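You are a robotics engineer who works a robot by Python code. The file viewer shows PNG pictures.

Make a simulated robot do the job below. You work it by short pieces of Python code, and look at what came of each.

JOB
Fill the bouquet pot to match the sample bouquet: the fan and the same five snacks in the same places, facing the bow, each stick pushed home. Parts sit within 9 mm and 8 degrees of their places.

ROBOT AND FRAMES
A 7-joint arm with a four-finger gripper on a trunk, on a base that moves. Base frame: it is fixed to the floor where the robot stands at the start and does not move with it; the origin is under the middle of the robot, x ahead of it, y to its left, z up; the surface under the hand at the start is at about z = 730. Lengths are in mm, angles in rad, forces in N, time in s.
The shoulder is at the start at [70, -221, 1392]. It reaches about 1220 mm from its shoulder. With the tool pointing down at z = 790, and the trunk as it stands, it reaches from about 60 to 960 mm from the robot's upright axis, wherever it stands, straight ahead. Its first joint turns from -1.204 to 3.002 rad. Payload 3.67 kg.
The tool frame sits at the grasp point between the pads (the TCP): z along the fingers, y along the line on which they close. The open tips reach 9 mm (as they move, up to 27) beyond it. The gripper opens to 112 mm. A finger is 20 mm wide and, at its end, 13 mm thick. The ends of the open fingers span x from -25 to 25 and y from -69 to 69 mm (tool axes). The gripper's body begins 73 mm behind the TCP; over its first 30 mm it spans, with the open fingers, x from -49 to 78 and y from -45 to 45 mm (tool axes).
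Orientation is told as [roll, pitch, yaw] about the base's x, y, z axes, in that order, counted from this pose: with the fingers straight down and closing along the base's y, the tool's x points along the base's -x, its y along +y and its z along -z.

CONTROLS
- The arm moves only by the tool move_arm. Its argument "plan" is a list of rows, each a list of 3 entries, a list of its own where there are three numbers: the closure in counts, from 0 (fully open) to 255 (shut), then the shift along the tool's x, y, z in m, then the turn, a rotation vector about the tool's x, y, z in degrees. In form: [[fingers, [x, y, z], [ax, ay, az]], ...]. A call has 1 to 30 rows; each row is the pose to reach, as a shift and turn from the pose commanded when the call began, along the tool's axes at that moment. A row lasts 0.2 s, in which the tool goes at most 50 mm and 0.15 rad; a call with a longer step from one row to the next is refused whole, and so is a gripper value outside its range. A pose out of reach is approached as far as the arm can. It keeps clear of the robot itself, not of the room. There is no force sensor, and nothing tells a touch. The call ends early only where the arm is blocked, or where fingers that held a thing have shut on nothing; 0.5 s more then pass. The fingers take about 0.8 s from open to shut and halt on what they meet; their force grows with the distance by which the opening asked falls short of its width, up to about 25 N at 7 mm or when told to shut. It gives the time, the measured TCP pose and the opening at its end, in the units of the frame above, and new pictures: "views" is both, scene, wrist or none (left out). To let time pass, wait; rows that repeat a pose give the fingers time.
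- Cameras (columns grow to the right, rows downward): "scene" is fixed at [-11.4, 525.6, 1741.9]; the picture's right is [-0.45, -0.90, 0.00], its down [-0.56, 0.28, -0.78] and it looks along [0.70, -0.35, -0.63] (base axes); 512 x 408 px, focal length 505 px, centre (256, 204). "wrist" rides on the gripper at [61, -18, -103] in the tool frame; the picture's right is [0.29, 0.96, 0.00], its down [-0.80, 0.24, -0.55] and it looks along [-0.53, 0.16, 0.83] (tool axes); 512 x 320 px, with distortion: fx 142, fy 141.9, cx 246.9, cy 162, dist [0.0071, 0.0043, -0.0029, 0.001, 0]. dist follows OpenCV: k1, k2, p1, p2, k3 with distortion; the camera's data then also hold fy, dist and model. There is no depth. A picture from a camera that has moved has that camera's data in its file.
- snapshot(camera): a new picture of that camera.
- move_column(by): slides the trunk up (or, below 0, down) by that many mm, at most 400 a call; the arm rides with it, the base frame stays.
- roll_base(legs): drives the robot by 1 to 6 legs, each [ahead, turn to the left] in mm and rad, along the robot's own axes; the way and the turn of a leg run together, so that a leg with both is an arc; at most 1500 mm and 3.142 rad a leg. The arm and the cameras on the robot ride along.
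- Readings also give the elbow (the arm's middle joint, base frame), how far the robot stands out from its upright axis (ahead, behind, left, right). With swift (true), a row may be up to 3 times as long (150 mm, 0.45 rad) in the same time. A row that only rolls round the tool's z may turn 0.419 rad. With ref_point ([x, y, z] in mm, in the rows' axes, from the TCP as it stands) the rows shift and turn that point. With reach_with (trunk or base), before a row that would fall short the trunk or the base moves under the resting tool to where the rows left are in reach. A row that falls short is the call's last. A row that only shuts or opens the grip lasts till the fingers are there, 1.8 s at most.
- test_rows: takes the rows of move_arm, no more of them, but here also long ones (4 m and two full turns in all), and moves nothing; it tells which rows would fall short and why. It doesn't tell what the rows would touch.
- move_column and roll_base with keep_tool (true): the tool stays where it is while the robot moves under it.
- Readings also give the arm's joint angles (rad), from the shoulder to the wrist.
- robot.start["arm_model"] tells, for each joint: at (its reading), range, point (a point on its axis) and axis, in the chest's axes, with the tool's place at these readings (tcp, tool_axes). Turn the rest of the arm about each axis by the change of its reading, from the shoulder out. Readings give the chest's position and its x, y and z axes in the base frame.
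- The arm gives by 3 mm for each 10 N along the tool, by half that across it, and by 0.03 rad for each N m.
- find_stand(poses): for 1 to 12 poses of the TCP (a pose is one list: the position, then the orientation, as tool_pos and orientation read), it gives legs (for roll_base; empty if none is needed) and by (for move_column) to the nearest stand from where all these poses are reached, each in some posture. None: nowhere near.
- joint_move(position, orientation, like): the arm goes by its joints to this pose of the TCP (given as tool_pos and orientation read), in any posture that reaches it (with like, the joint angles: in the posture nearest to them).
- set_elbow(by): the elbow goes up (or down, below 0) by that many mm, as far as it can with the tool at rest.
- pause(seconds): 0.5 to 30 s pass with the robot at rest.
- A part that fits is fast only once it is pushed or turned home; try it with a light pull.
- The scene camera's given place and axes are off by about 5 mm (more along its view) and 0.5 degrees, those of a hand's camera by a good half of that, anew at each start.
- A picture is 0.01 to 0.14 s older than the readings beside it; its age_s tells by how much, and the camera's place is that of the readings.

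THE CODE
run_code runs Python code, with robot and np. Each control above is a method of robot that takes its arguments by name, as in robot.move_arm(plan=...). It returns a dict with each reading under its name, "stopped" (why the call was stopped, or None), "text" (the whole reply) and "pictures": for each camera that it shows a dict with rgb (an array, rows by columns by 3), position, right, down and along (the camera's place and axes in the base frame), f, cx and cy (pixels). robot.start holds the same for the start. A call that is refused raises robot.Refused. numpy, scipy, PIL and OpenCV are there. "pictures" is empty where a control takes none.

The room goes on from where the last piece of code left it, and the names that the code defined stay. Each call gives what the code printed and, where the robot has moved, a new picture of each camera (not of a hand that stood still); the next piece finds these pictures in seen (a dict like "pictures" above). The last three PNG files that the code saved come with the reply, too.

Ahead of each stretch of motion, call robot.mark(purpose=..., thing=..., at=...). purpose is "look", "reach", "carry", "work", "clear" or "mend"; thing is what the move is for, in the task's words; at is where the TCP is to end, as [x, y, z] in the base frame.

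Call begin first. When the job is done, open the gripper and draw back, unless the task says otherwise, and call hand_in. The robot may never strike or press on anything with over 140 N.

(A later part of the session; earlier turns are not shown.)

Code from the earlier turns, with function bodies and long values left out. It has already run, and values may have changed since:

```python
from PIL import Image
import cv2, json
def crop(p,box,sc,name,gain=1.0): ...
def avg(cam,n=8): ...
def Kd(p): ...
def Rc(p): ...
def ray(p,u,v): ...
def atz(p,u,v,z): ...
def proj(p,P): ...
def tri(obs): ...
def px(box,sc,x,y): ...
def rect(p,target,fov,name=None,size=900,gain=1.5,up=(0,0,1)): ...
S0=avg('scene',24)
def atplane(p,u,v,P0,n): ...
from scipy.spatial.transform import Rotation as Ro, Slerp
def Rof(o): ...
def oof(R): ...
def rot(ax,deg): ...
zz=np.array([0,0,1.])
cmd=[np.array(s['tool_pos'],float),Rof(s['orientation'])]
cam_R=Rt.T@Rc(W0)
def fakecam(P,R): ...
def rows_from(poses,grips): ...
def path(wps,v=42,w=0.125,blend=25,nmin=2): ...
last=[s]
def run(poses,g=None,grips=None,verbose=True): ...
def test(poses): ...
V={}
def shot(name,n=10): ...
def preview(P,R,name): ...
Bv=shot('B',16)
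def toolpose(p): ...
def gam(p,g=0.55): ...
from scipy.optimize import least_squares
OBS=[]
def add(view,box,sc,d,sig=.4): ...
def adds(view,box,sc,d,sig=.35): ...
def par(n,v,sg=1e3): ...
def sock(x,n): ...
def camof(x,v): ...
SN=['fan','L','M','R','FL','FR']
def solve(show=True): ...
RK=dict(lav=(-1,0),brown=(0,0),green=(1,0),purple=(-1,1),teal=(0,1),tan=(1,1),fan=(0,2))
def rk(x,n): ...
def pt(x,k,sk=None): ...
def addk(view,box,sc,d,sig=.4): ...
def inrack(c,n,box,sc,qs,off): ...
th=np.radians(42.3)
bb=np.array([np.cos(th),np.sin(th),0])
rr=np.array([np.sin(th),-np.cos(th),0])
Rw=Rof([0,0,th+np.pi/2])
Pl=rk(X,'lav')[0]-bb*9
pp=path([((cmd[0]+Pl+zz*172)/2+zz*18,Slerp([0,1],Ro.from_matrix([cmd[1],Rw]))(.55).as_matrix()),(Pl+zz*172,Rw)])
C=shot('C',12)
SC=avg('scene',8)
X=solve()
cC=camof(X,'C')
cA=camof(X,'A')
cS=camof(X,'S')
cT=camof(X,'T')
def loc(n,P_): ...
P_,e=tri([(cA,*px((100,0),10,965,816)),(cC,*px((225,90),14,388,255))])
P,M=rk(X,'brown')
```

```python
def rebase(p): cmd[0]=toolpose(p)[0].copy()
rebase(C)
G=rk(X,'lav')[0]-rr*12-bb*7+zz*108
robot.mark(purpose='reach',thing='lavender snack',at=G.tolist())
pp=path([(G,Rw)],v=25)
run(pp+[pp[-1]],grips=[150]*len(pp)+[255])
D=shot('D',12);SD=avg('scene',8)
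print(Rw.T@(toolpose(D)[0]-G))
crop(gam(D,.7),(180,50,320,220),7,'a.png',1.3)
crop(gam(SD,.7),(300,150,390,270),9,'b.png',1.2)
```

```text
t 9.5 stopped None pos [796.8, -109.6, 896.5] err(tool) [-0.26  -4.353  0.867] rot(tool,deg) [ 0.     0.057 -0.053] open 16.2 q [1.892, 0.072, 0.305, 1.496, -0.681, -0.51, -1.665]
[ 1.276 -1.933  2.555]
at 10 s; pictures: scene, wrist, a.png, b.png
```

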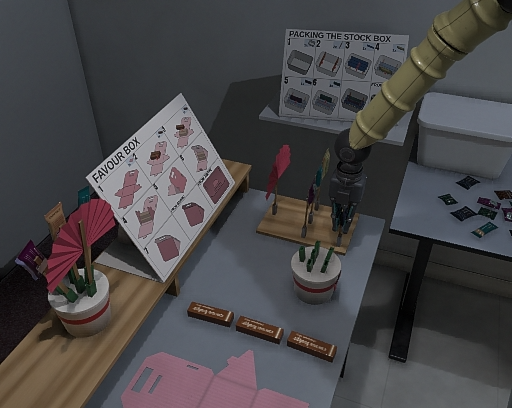

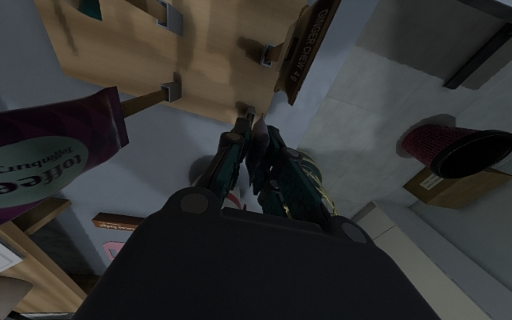

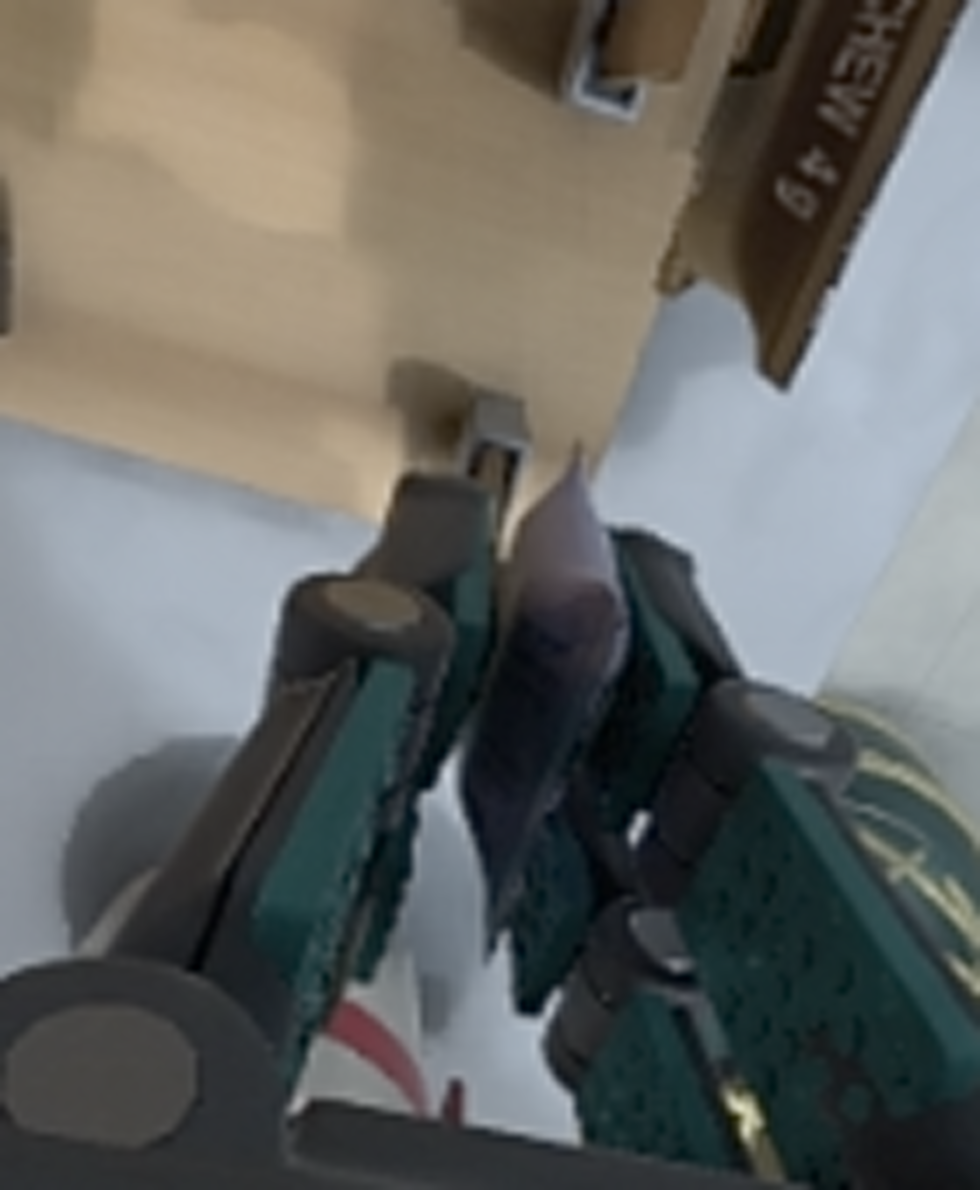

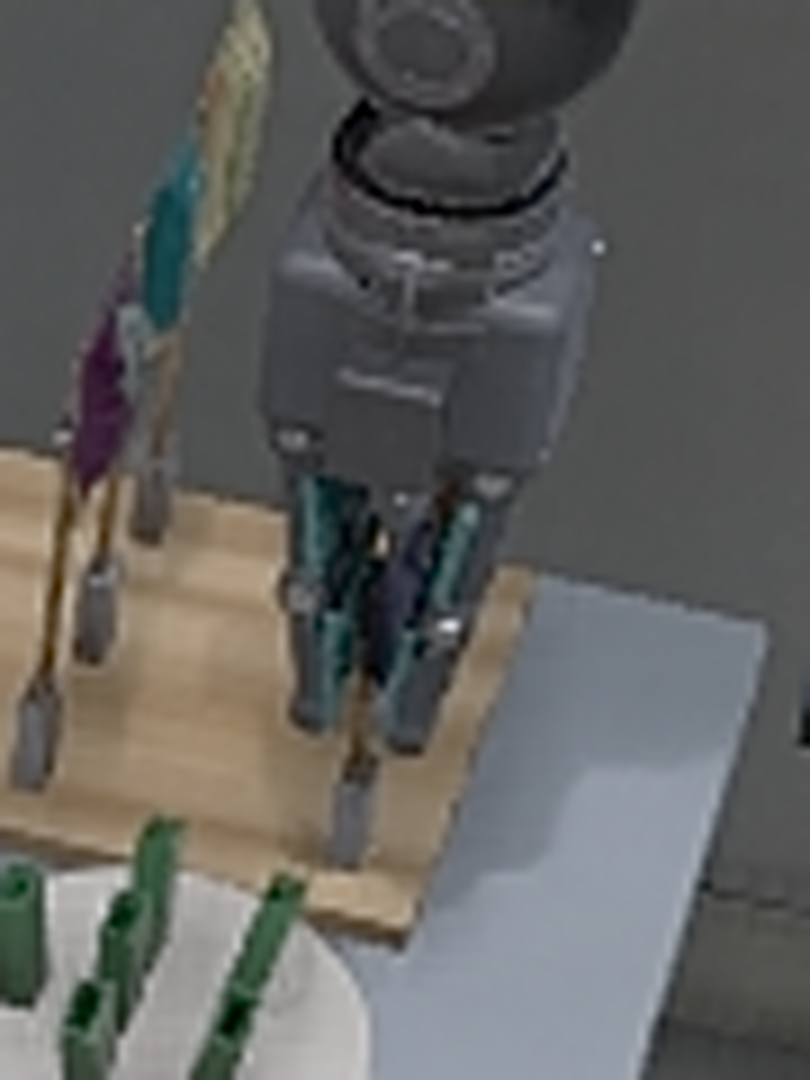

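```python
crop(gam(D,.7),(140,0,300,130),8,'a.png',1.3)
print(last[0]['text'])
for v in 'ABCD':
    print(v,V[v]['position'],np.degrees(Ro.from_matrix(toolpose(V[v])[1].T@V[v]['tR']).as_rotvec()),V[v]['tR'].T@(V[v]['position']-V[v]['tp']))
def wire(c,segs,box,sc,name,g=.7,gain=1.3,pts=()):
    x0,y0,x1,y1=box
    a=cv2.resize(gam(c,g)['rgb'][y0:y1,x0:x1].astype(np.float32),None,fx=sc,fy=sc,interpolation=cv2.INTER_CUBIC);a=np.ascontiguousarray(np.clip(a*gain,0,255).astype(np.uint8))
    for Ps,col in segs:
        u=(proj(c,Ps)-[x0,y0]+.5)*sc-.5
        cv2.polylines(a,[np.round(u*16).astype(np.int32)],False,col,1,cv2.LINE_AA,4)
    Image.fromarray(a).save(name)
ring=[(1,1),(1,-1),(-1,-1),(-1,1),(1,1)]
def racksegs(x): return [([pt(x,('rk',n,tb,*q)) for q in ring],(255,255,0)) for n in RK for tb in 'tb']
def potsegs(x):
    sk={n:sock(x,n) for n in SN};return [([pt(x,(n,tb,*q),sk) for q in ring],(255,255,0) if tb=='t' else (255,0,255)) for n in SN for tb in 'tb']
wire(camof(X,'D'),racksegs(X),(140,0,300,130),8,'b.png')
```

```text
time_s: 9.5
tool_pos: [796.8, -109.6, 896.5]
orientation: [0.0, 0.001, 2.31]
opening: 16.2
joint angles: [1.892, 0.072, 0.305, 1.496, -0.681, -0.51, -1.665]
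elbow: [575.6, -247.3, 1523.7]
joints allow a turn about the tool's z of: [3.491, -1.571]
trunk travel left (down, up): [-840.0, 0.0]
robot x, y, heading: [-1.0, 2.3, 0.005]
stands out: [875.0, 280.0, 300.0, 323.0]
chest position: [0.1, -1.3, 1391.8]
chest axes: [[1.0, 0.0001, -0.0003], [-0.0001, 1.0, 0.0004], [0.0003, -0.0004, 1.0]]
A [ 671.6 -266.7 1103.7] [ 0.12  -0.046 -0.141] [  60.234  -17.64  -103.422]
B [ 659.   -78.  1045.5] [ 0.061  0.066 -0.098] [  62.706  -17.657 -102.302]
C [ 852.8 -156.4 1063.8] [0.017 0.082 0.038] [  60.198  -19.046 -103.659]
D [ 850.9 -144.2  998.6] [-0.042  0.063  0.069] [  62.119  -16.67  -102.038]
at 10 s; pictures: a.png, b.png
```

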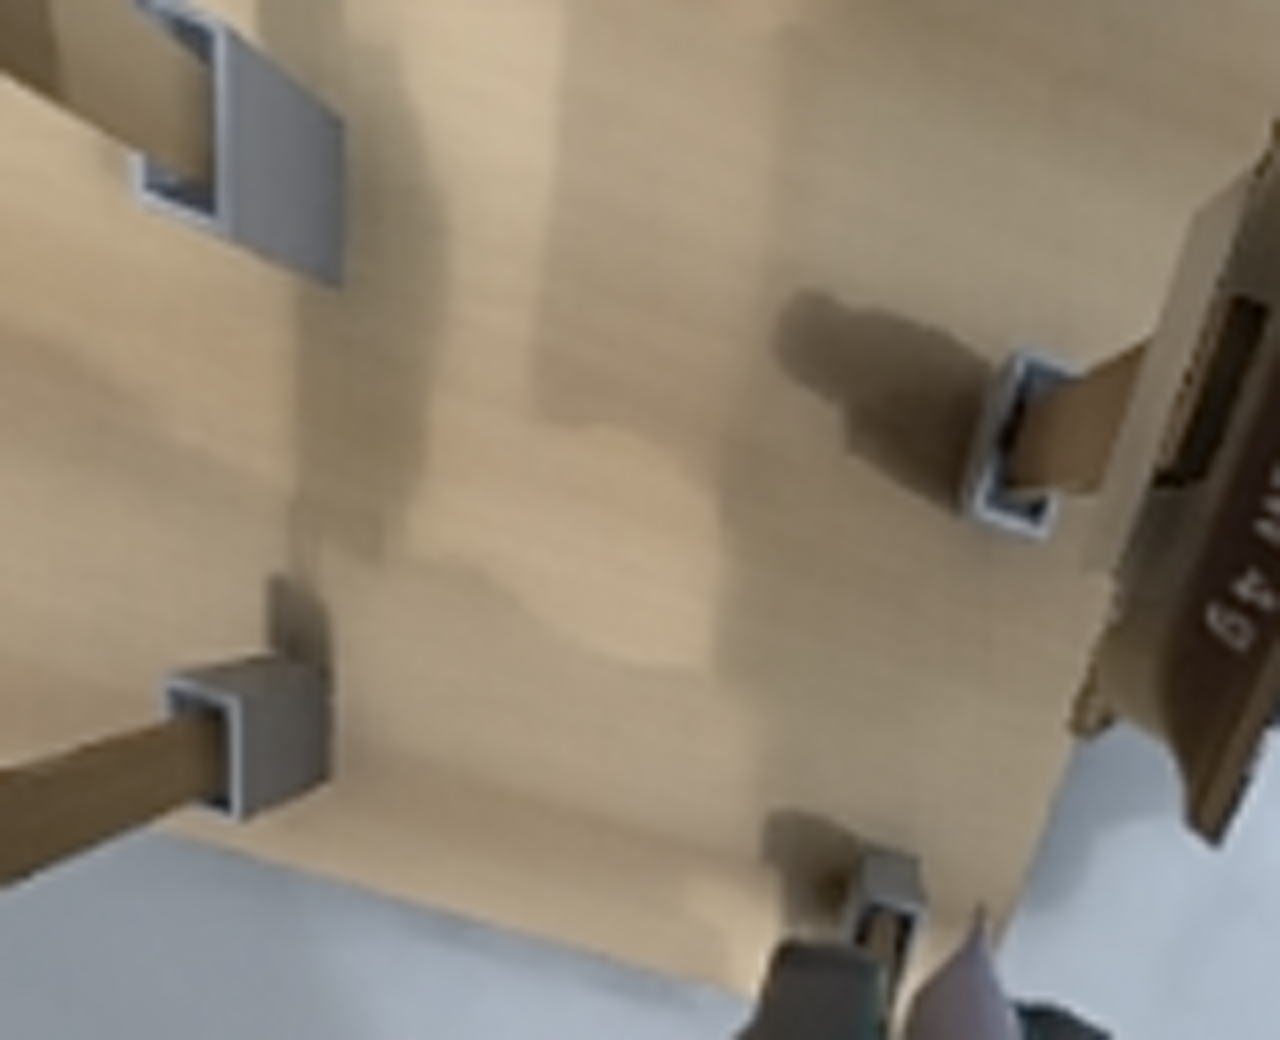

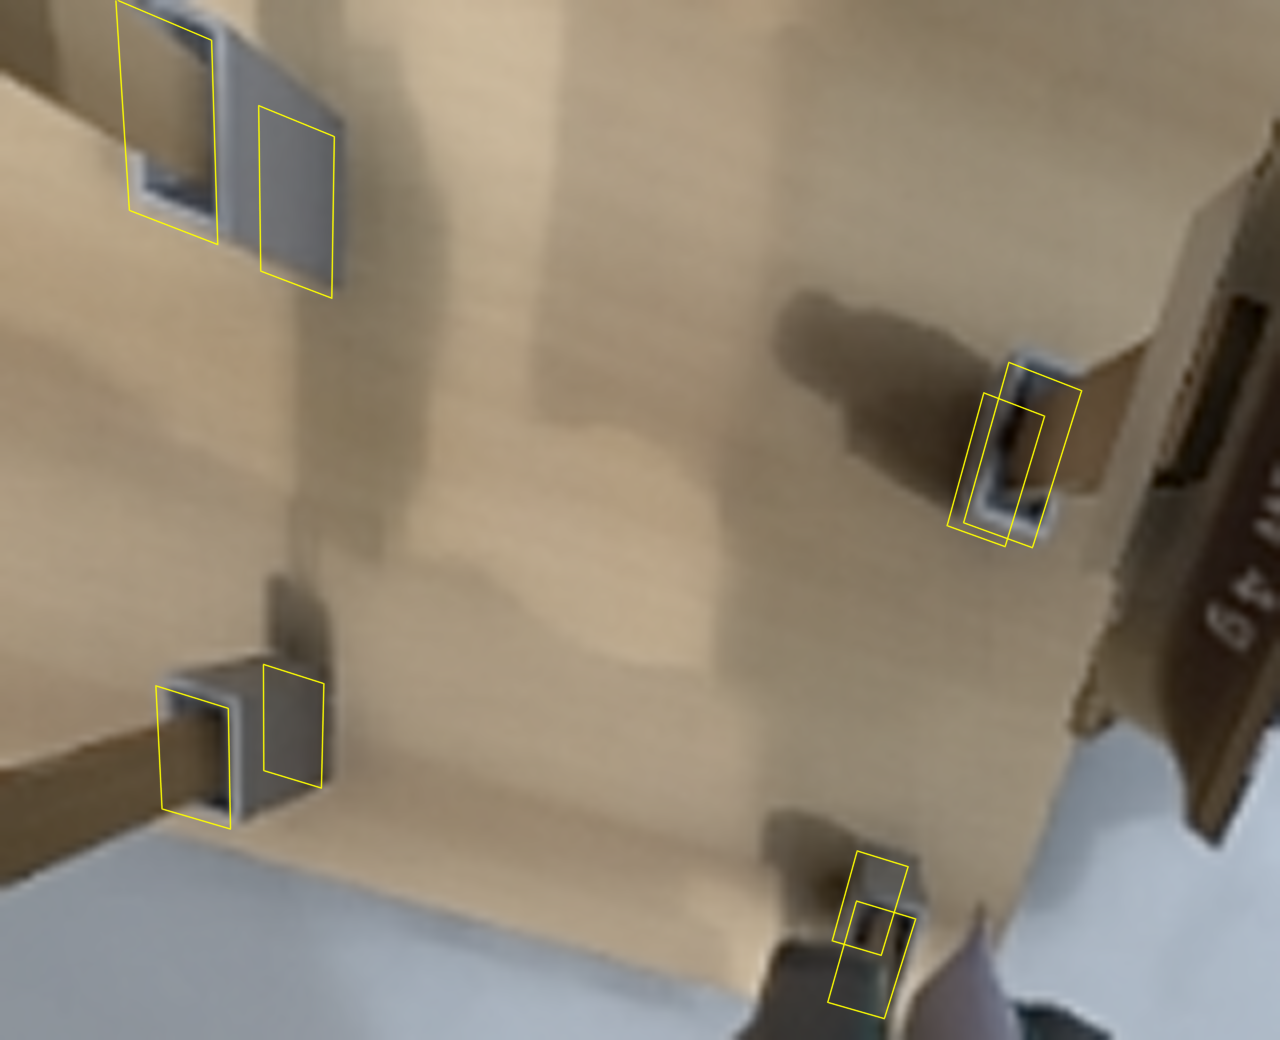

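```python
cam_t=np.array([61.1,-18.0,-103.0])
def toolpose(p):
    R=Rc(p)@cam_R.T;U,_,Vt=np.linalg.svd(R+p['tR']);R=U@Vt
    return (np.array(p['position'])-R@cam_t+p['tp'])/2,R
addk('D',(140,0),8,dict(teal=dict(tFR=(228,22),tFL=(232,234),tBL=(134,200),bFR=(346,123),bFL=(343,289)),
 purple=dict(tBR=(162,677),tFR=(242,697),tFL=(244,820),bFR=(333,676),bFL=(332,780),bBR=(268,655)),
 brown=dict(tBR=(1014,347),tBL=(970,515),tFL=(1045,540)),
 lav=dict(bBR=(863,846),bFR=(918,860),tBR=(861,893),tFR=(925,910))),.35)
X=solve()
cD=camof(X,'D');tipT=cD['R'].T@(rk(X,'lav')[0]-cD['P']);print('foot in tool',tipT,'err',Rw.T@(cD['P']-cmd[0]))
cmd[0]=cD['P'].copy()
FLIP=np.diag([1.,-1,-1])
def sockpose(n,h,tip,Rin=np.eye(3)):
    base,M,top=sock(X,n);R=M@FLIP@Rin.T
    return top+M[:,2]*h-R@tip,R
def carry(n,tip,h=10,lift=55,mid=28):
    P1,R1=sockpose(n,h,tip);P2,_=sockpose(n,h+22,tip)
    t0=cmd[0]+cmd[1]@tip;t2=P2+R1@tip
    Rm=Slerp([0,1],Ro.from_matrix([cmd[1],R1]))(.5).as_matrix()
    tm=t0*.6+t2*.4;tm[2]=909+mid
    return path([(cmd[0]+zz*lift,cmd[1]),(tm-Rm@tip,Rm),(P2,R1),(P1,R1)],v=30,blend=18)
robot.mark(purpose='carry',thing='lavender snack',at=sockpose('FR',-35,tipT)[0].tolist())
run(carry('FR',tipT,lift=65))
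E=shot('E',14);SE=avg('scene',12);V['SE']=SE
def sticksegs(P,R,tip,Rin=np.eye(3),L=40,w=10,t=3.4):
    f=lambda a,b,h:P+R@(tip+Rin@[a*w/2,b*t/2,-h])
    return [([f(*q,0) for q in ring],(0,255,255))]+[([f(*q,0),f(*q,L)],(0,255,255)) for q in ring[:4]]
cE=camof(X,'E')
crop(gam(E,.7),(190,70,290,170),11,'a.png',1.3)
wire(cE,potsegs(X)+sticksegs(cE['P'],cE['R'],tipT),(190,70,290,170),11,'b.png')
wire(camof(X,'SE'),potsegs(X)+sticksegs(cE['P'],cE['R'],tipT),(295,205,365,280),14,'c.png')
```

```text
wt0=1.22±0.47, wr0=-0.04±0.09, st0=4.55±2.90, sr0=0.05±0.15, wt1=-3.93±0.31, wr1=0.00±0.11, st1=8.15±4.55, sr1=-0.32±0.13, wt2=-2.43±0.84, wr2=0.41±0.09, st2=2.77±3.54, sr2=0.21±0.14, px=703.15±16.57, py=24.78±15.14, pz=875.98±1.06, yaw=42.40±0.18, prad=60.00±50.00, w=16.48±0.16, t=9.08±0.18, fan_b=36.08±22.43, fan_f=-6.18±1.02, fan_l=36.56±0.52, M_b=10.30±22.43, M_f=-0.03±0.88, M_l=36.62±0.55, S_r=25.01±0.24, S_b=10.23±22.43, S_f=0.19±0.64, S_s=16.60±0.46, S_l=37.06±0.46, F_r=16.09±0.22, F_b=-19.65±22.43, F_f=11.70±0.45, F_s=13.94±0.42, F_l=36.51±0.49, S_tw=-1.48±0.95, F_tw=-2.32±0.72, pad2=24.68±0.23, pad1=4.96±0.18, pady=55.91±0.33, padz=8.83±0.66, 0_vt0=0.03±0.59, 0_vt1=0.14±0.60, 0_vt2=0.23±0.61, A_vt0=-0.31±0.46, A_vt1=-0.20±0.45, A_vt2=0.31±0.50, B_vt0=0.09±0.46, B_vt1=-0.39±0.51, B_vt2=-0.20±0.50, kx=851.60±0.54, ky=-164.22±0.55, kz=790.84±1.07, kyaw=42.42±0.12, kr=64.95±0.24, kb=99.75±0.39, kw=16.43±0.14, kt=9.90±0.15, kh=33.47±0.35, C_vt0=0.30±0.44, C_vt1=0.07±0.42, C_vt2=-0.47±0.51, D_vt0=-0.17±0.43, D_vt1=0.29±0.41, D_vt2=0.08±0.46
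S rms 0.16 []
B rms 0.26 [(('FL', 'b', -1, -1), array([-0.6,  1.2]))]
A rms 0.34 [('g11', array([ 0.9, -0.3])), (('FL', 't', -1, -1), array([1.2, 0.2])), (('rk', 'purple', 't', -1, 1), array([0.1, 0.9]))]
0 rms 0.45 [('s3b', array([0.5, 1.2]))]
T rms 0.27 []
C rms 0.33 [(('rk', 'teal', 't', 1, 1), array([ 0.2, -0.9])), (('rk', 'purple', 't', 1, -1), array([0.8, 0.6]))]
D rms 0.24 []
foot in tool [ 12.2    -4.091 105.272] err [-0.101 -3.763  1.254]
t 12.2 stopped None pos [688.4, -40.9, 1024.1] err(tool) [-2.462  1.269 -1.398] rot(tool,deg) [-0.232  0.157 -0.186] open 16.2 q [2.105, 0.258, 0.463, 1.873, -0.616, -0.375, -1.679]
at 12 s; pictures: scene, wrist, a.png, b.png, c.png
```

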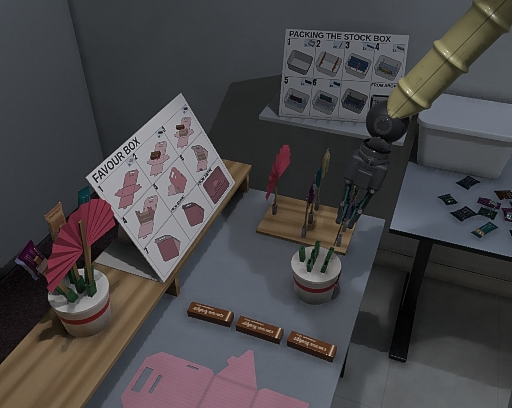

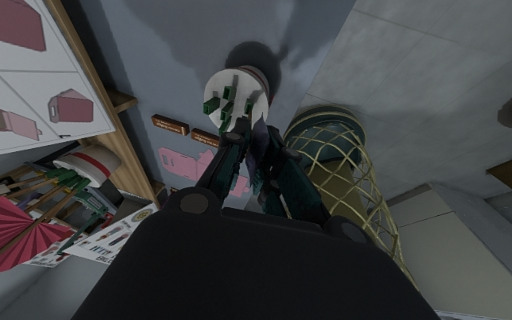

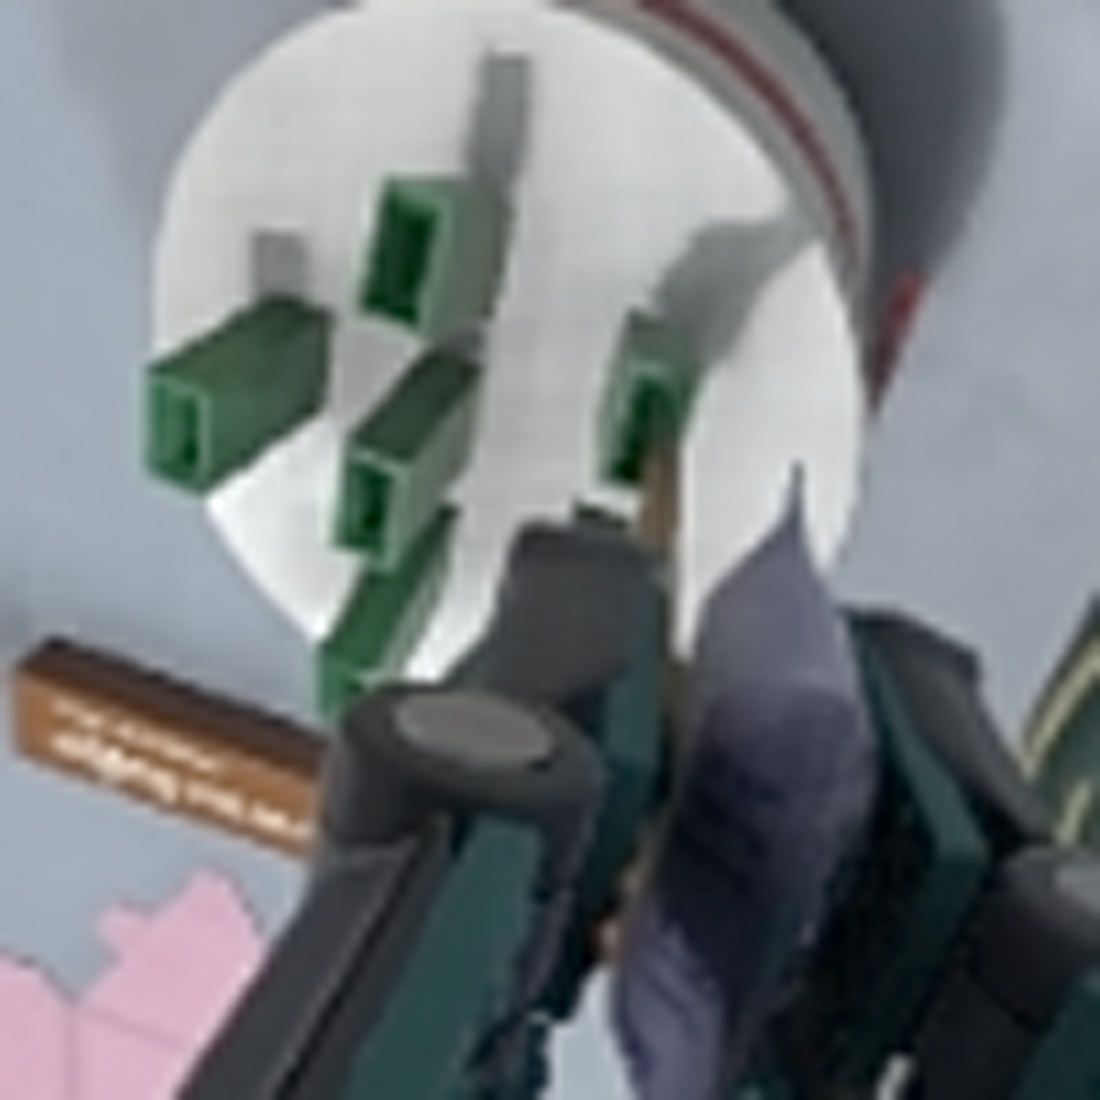

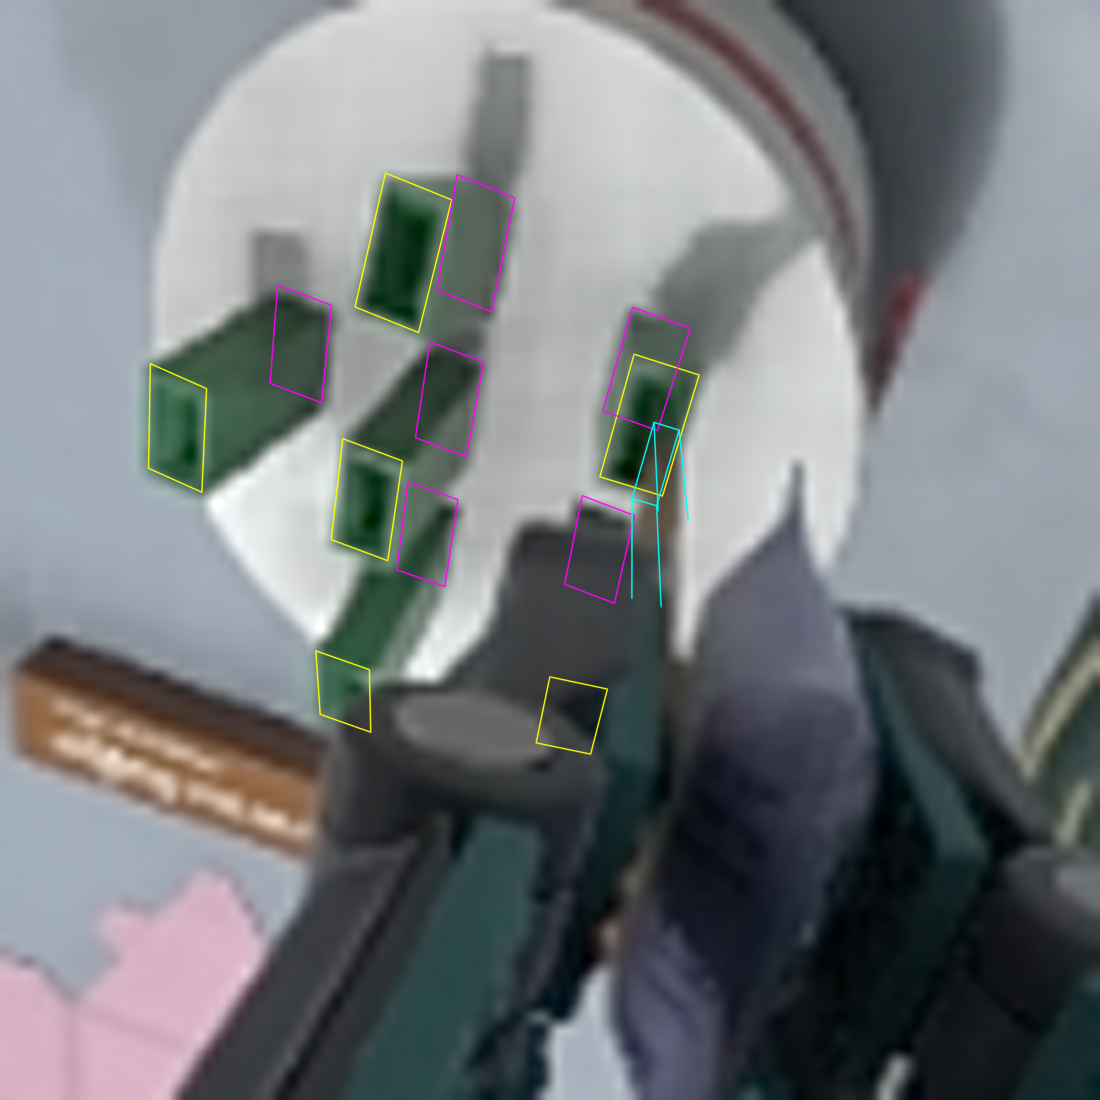

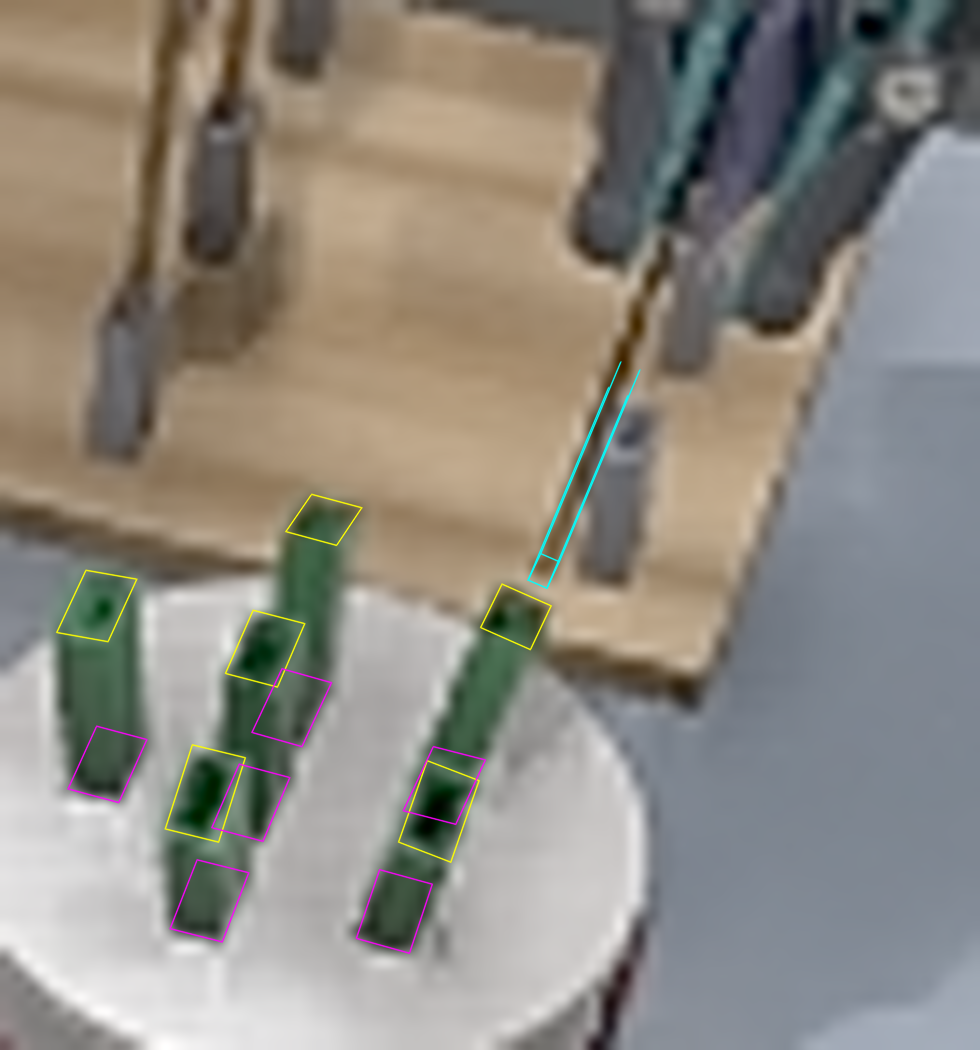

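```python
adds('E',(190,70),11,dict(R=dict(tBR=(386,178),tFR=(453,202),tFL=(421,338),tBL=(357,312),bFR=(515,203),bFL=(492,317)),
 fan=dict(tBR=(148,368),tFR=(208,392),tFL=(203,497),tBL=(146,472),bBR=(275,292),bFR=(333,312),bFL=(322,407)),
 M=dict(tBR=(345,443),tFR=(403,465),tFL=(390,566),tBL=(333,545),bBR=(432,346),bFR=(483,366)),
 L=dict(tBR=(316,656),bFR=(458,508)),
 FR=dict(bBR=(632,310),tBR=(635,360),tBL=(602,482),tFR=(697,380)),FL=dict(bBR=(578,500))))
X=solve(False);cE=camof(X,'E')
print({k:round(X[k],2) for k in ['yaw','fan_f','M_f','S_f','S_s','F_f','F_s','S_tw','F_tw','w','t']})
def insock(n,P_): base,M,top=sock(X,n);return M.T@(P_-top)
print('tip in socket',insock('FR',cE['P']+cE['R']@tipT))
crop(gam(E,.7),(235,95,265,125),32,'a.png',1.4)
wire(cE,potsegs(X)+sticksegs(cE['P'],cE['R'],tipT),(235,95,265,125),32,'b.png',gain=1.4)
def diffcam(v,ref):
    c=camof(X,v);c['rgb']=np.clip(128+(V[v]['rgb']-ref['rgb'])*2.5,0,255);return c
wire(diffcam('SE',S0),sticksegs(cE['P'],cE['R'],tipT)[:1]+potsegs(X),(318,218,358,258),24,'c.png',g=1,gain=1)
```

```text
{'yaw': np.float64(42.42), 'fan_f': np.float64(-6.39), 'M_f': np.float64(0.02), 'S_f': np.float64(0.18), 'S_s': np.float64(16.69), 'F_f': np.float64(11.83), 'F_s': np.float64(13.87), 'S_tw': np.float64(-1.15), 'F_tw': np.float64(-2.33), 'w': np.float64(16.49), 't': np.float64(9.13)}
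tip in socket [-1.334 -1.006 11.005]
at 12 s; pictures: a.png, b.png, c.png
```

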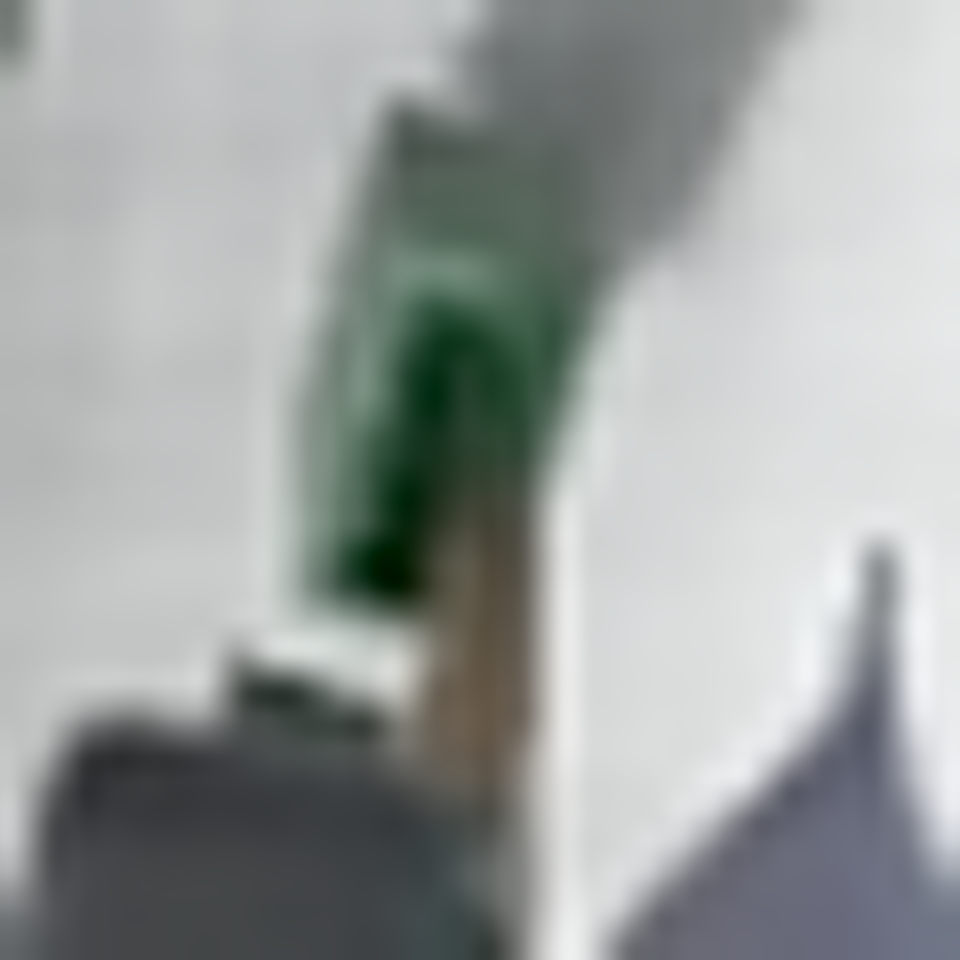

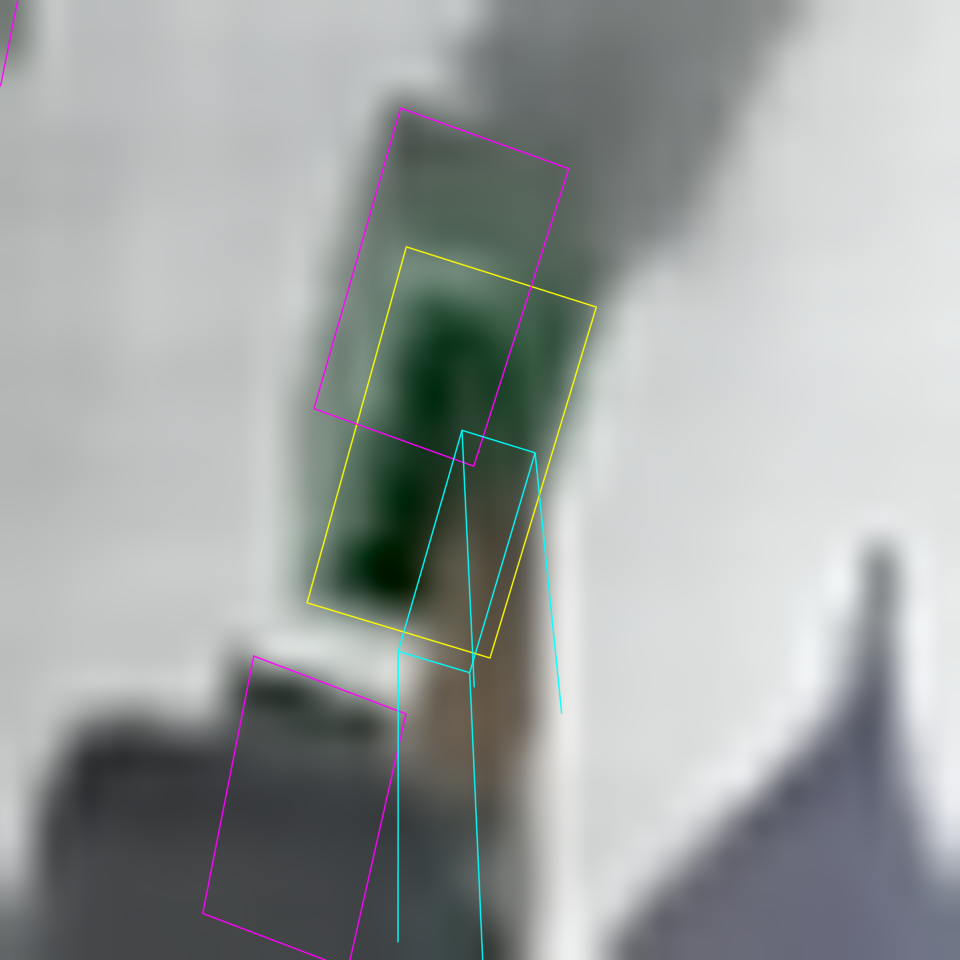

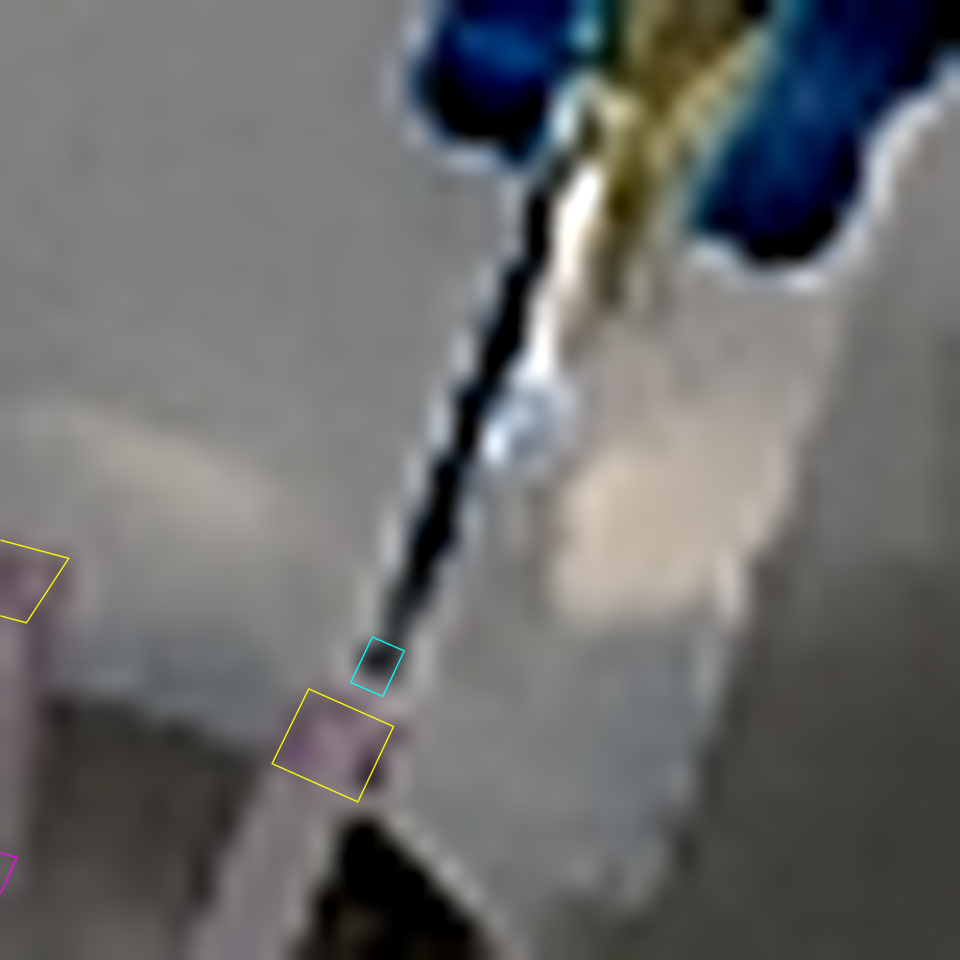

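```python
cB=camof(X,'B');cS=camof(X,'S')
qs_=rect(Bv,[790,540,1040],32,None,1000,2.0)
def b_(x,y): return proj(Bv,Bv['position']+500*ray(qs_,x,y))[0]
SP={}
for n,(a,b) in dict(tealL=((512,108),(612,135)),tealR=((587,75),(705,155)),stick=((530,324),(352,139)),fanL=((318,826),(181,411)),fanR=((774,345),(626,400))).items():
    SP[n],e=tri([(cS,*px((5,175),7,*a)),(cB,*b_(*b))]);print(n,SP[n],e)
def fs(z):
    x=dict(X);x.update(px=z[0],py=z[1],pz=z[2],yaw=z[3]);sk={n:sock(x,n) for n in SN};res=[]
    # seen from behind: its back faces the camera, its right is on the left
    for k,q in [(('fan','b',1,1),(603,858)),(('fan','b',-1,1),(643,818)),(('fan','t',0,0),(597,760)),(('M','b',1,1),(528,830)),(('R','b',1,1),(477,898)),(('R','b',-1,1),(515,853)),(('L','t',0,0),(588,640)),(('M','t',0,0),(512,725))]:
        res+=list(proj(cS,pt(x,k,sk))[0]-px((5,175),7,*q))
    base,M,top=sk['L']
    res+=list((top+M@[18,-8,z[4]]-SP['tealL'])/3)+list((top+M@[-18,-8,z[4]]-SP['tealR'])/3)
    base,M,top=sk['fan'];res+=list((top+M@[0,0,z[5]]-SP['stick'])/3)
    res+=list((top+M@[z[6],z[8],z[7]]-SP['fanL'])/3)+list((top+M@[-z[6],z[8],z[7]]-SP['fanR'])/3)
    return res
r=least_squares(fs,[790,545,950,200,170,150,95,80,-4]);print(r.x,np.round(r.fun,1))
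cA=camof(X,'A');print('teal in rack',inrack(cA,'teal',(0,0),8,[(213,374),(485,677)],-14.5))
```

```text
tealL [ 827.355  500.359 1171.079] [array([-0. ,  0.1]), array([-0.3,  0.1])]
tealR [ 852.225  477.453 1159.815] [array([ 0. , -0.5]), array([ 0.9, -0. ])]
stick [ 738.716  513.443 1168.081] [array([-0. , -0.3]), array([ 0.3, -0. ])]
fanL [ 683.481  595.675 1078.239] [array([-0.1, -0.6]), array([0.4, 0. ])]
fanR [ 816.322  448.727 1076.56 ] [array([-0. , -0.4]), array([0.4, 0. ])]
[784.557 554.346 965.191 221.655 172.261 168.014  99.043  76.317  -1.359] [ 0.6  0.2 -0.1  0.2  0.1 -1.   0.8  0.6 -0.1 -0.2  0.1  0.2 -0.   0.3
 -0.3 -0.3  0.3  0.7 -0.1 -0.2 -0.1  0.2  0.6  0.6  0.1 -0.   0.4 -0.3
 -0.4  0.1  0.3]
teal in rack [[ 17.348 -14.5   204.864]
 [-17.608 -14.5   204.029]]
at 12 s; pictures: none, as the robot has not moved
```

```python
cmd[0]=cE['P'].copy();tipT=tipT+[0,-.4,0]
robot.mark(purpose='work',thing='lavender snack',at=sockpose('FR',-33,tipT)[0].tolist())
run([sockpose('FR',h,tipT) for h in (7,3,-2,-8)])
F=shot('F',10);V['SF']=avg('scene',8)
def check(v,sv,n,tip,Rin=np.eye(3),box=(190,60,290,160),sbox=(295,205,365,280)):
    c=camof(X,v);print('tip in socket',insock(n,c['P']+c['R']@tip))
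    wire(c,potsegs(X)+sticksegs(c['P'],c['R'],tip,Rin),box,11,'a.png')
    crop(gam(c,.7),box,11,'b.png',1.3)
    wire(camof(X,sv),potsegs(X)[::2]+sticksegs(c['P'],c['R'],tip,Rin)[:1],sbox,13,'c.png')
    return c
cF=check('F','SF','FR',tipT)
```

```text
t 13.4 stopped None pos [690.8, -36.6, 1005.2] err(tool) [ 0.87  -0.342  0.112] rot(tool,deg) [ 0.083 -0.043  0.275] open 16.2 q [2.072, 0.246, 0.463, 1.855, -0.62, -0.351, -1.674]
tip in socket [ 1.075  0.902 -7.139]
at 13 s; pictures: scene, wrist, a.png, b.png, c.png
```

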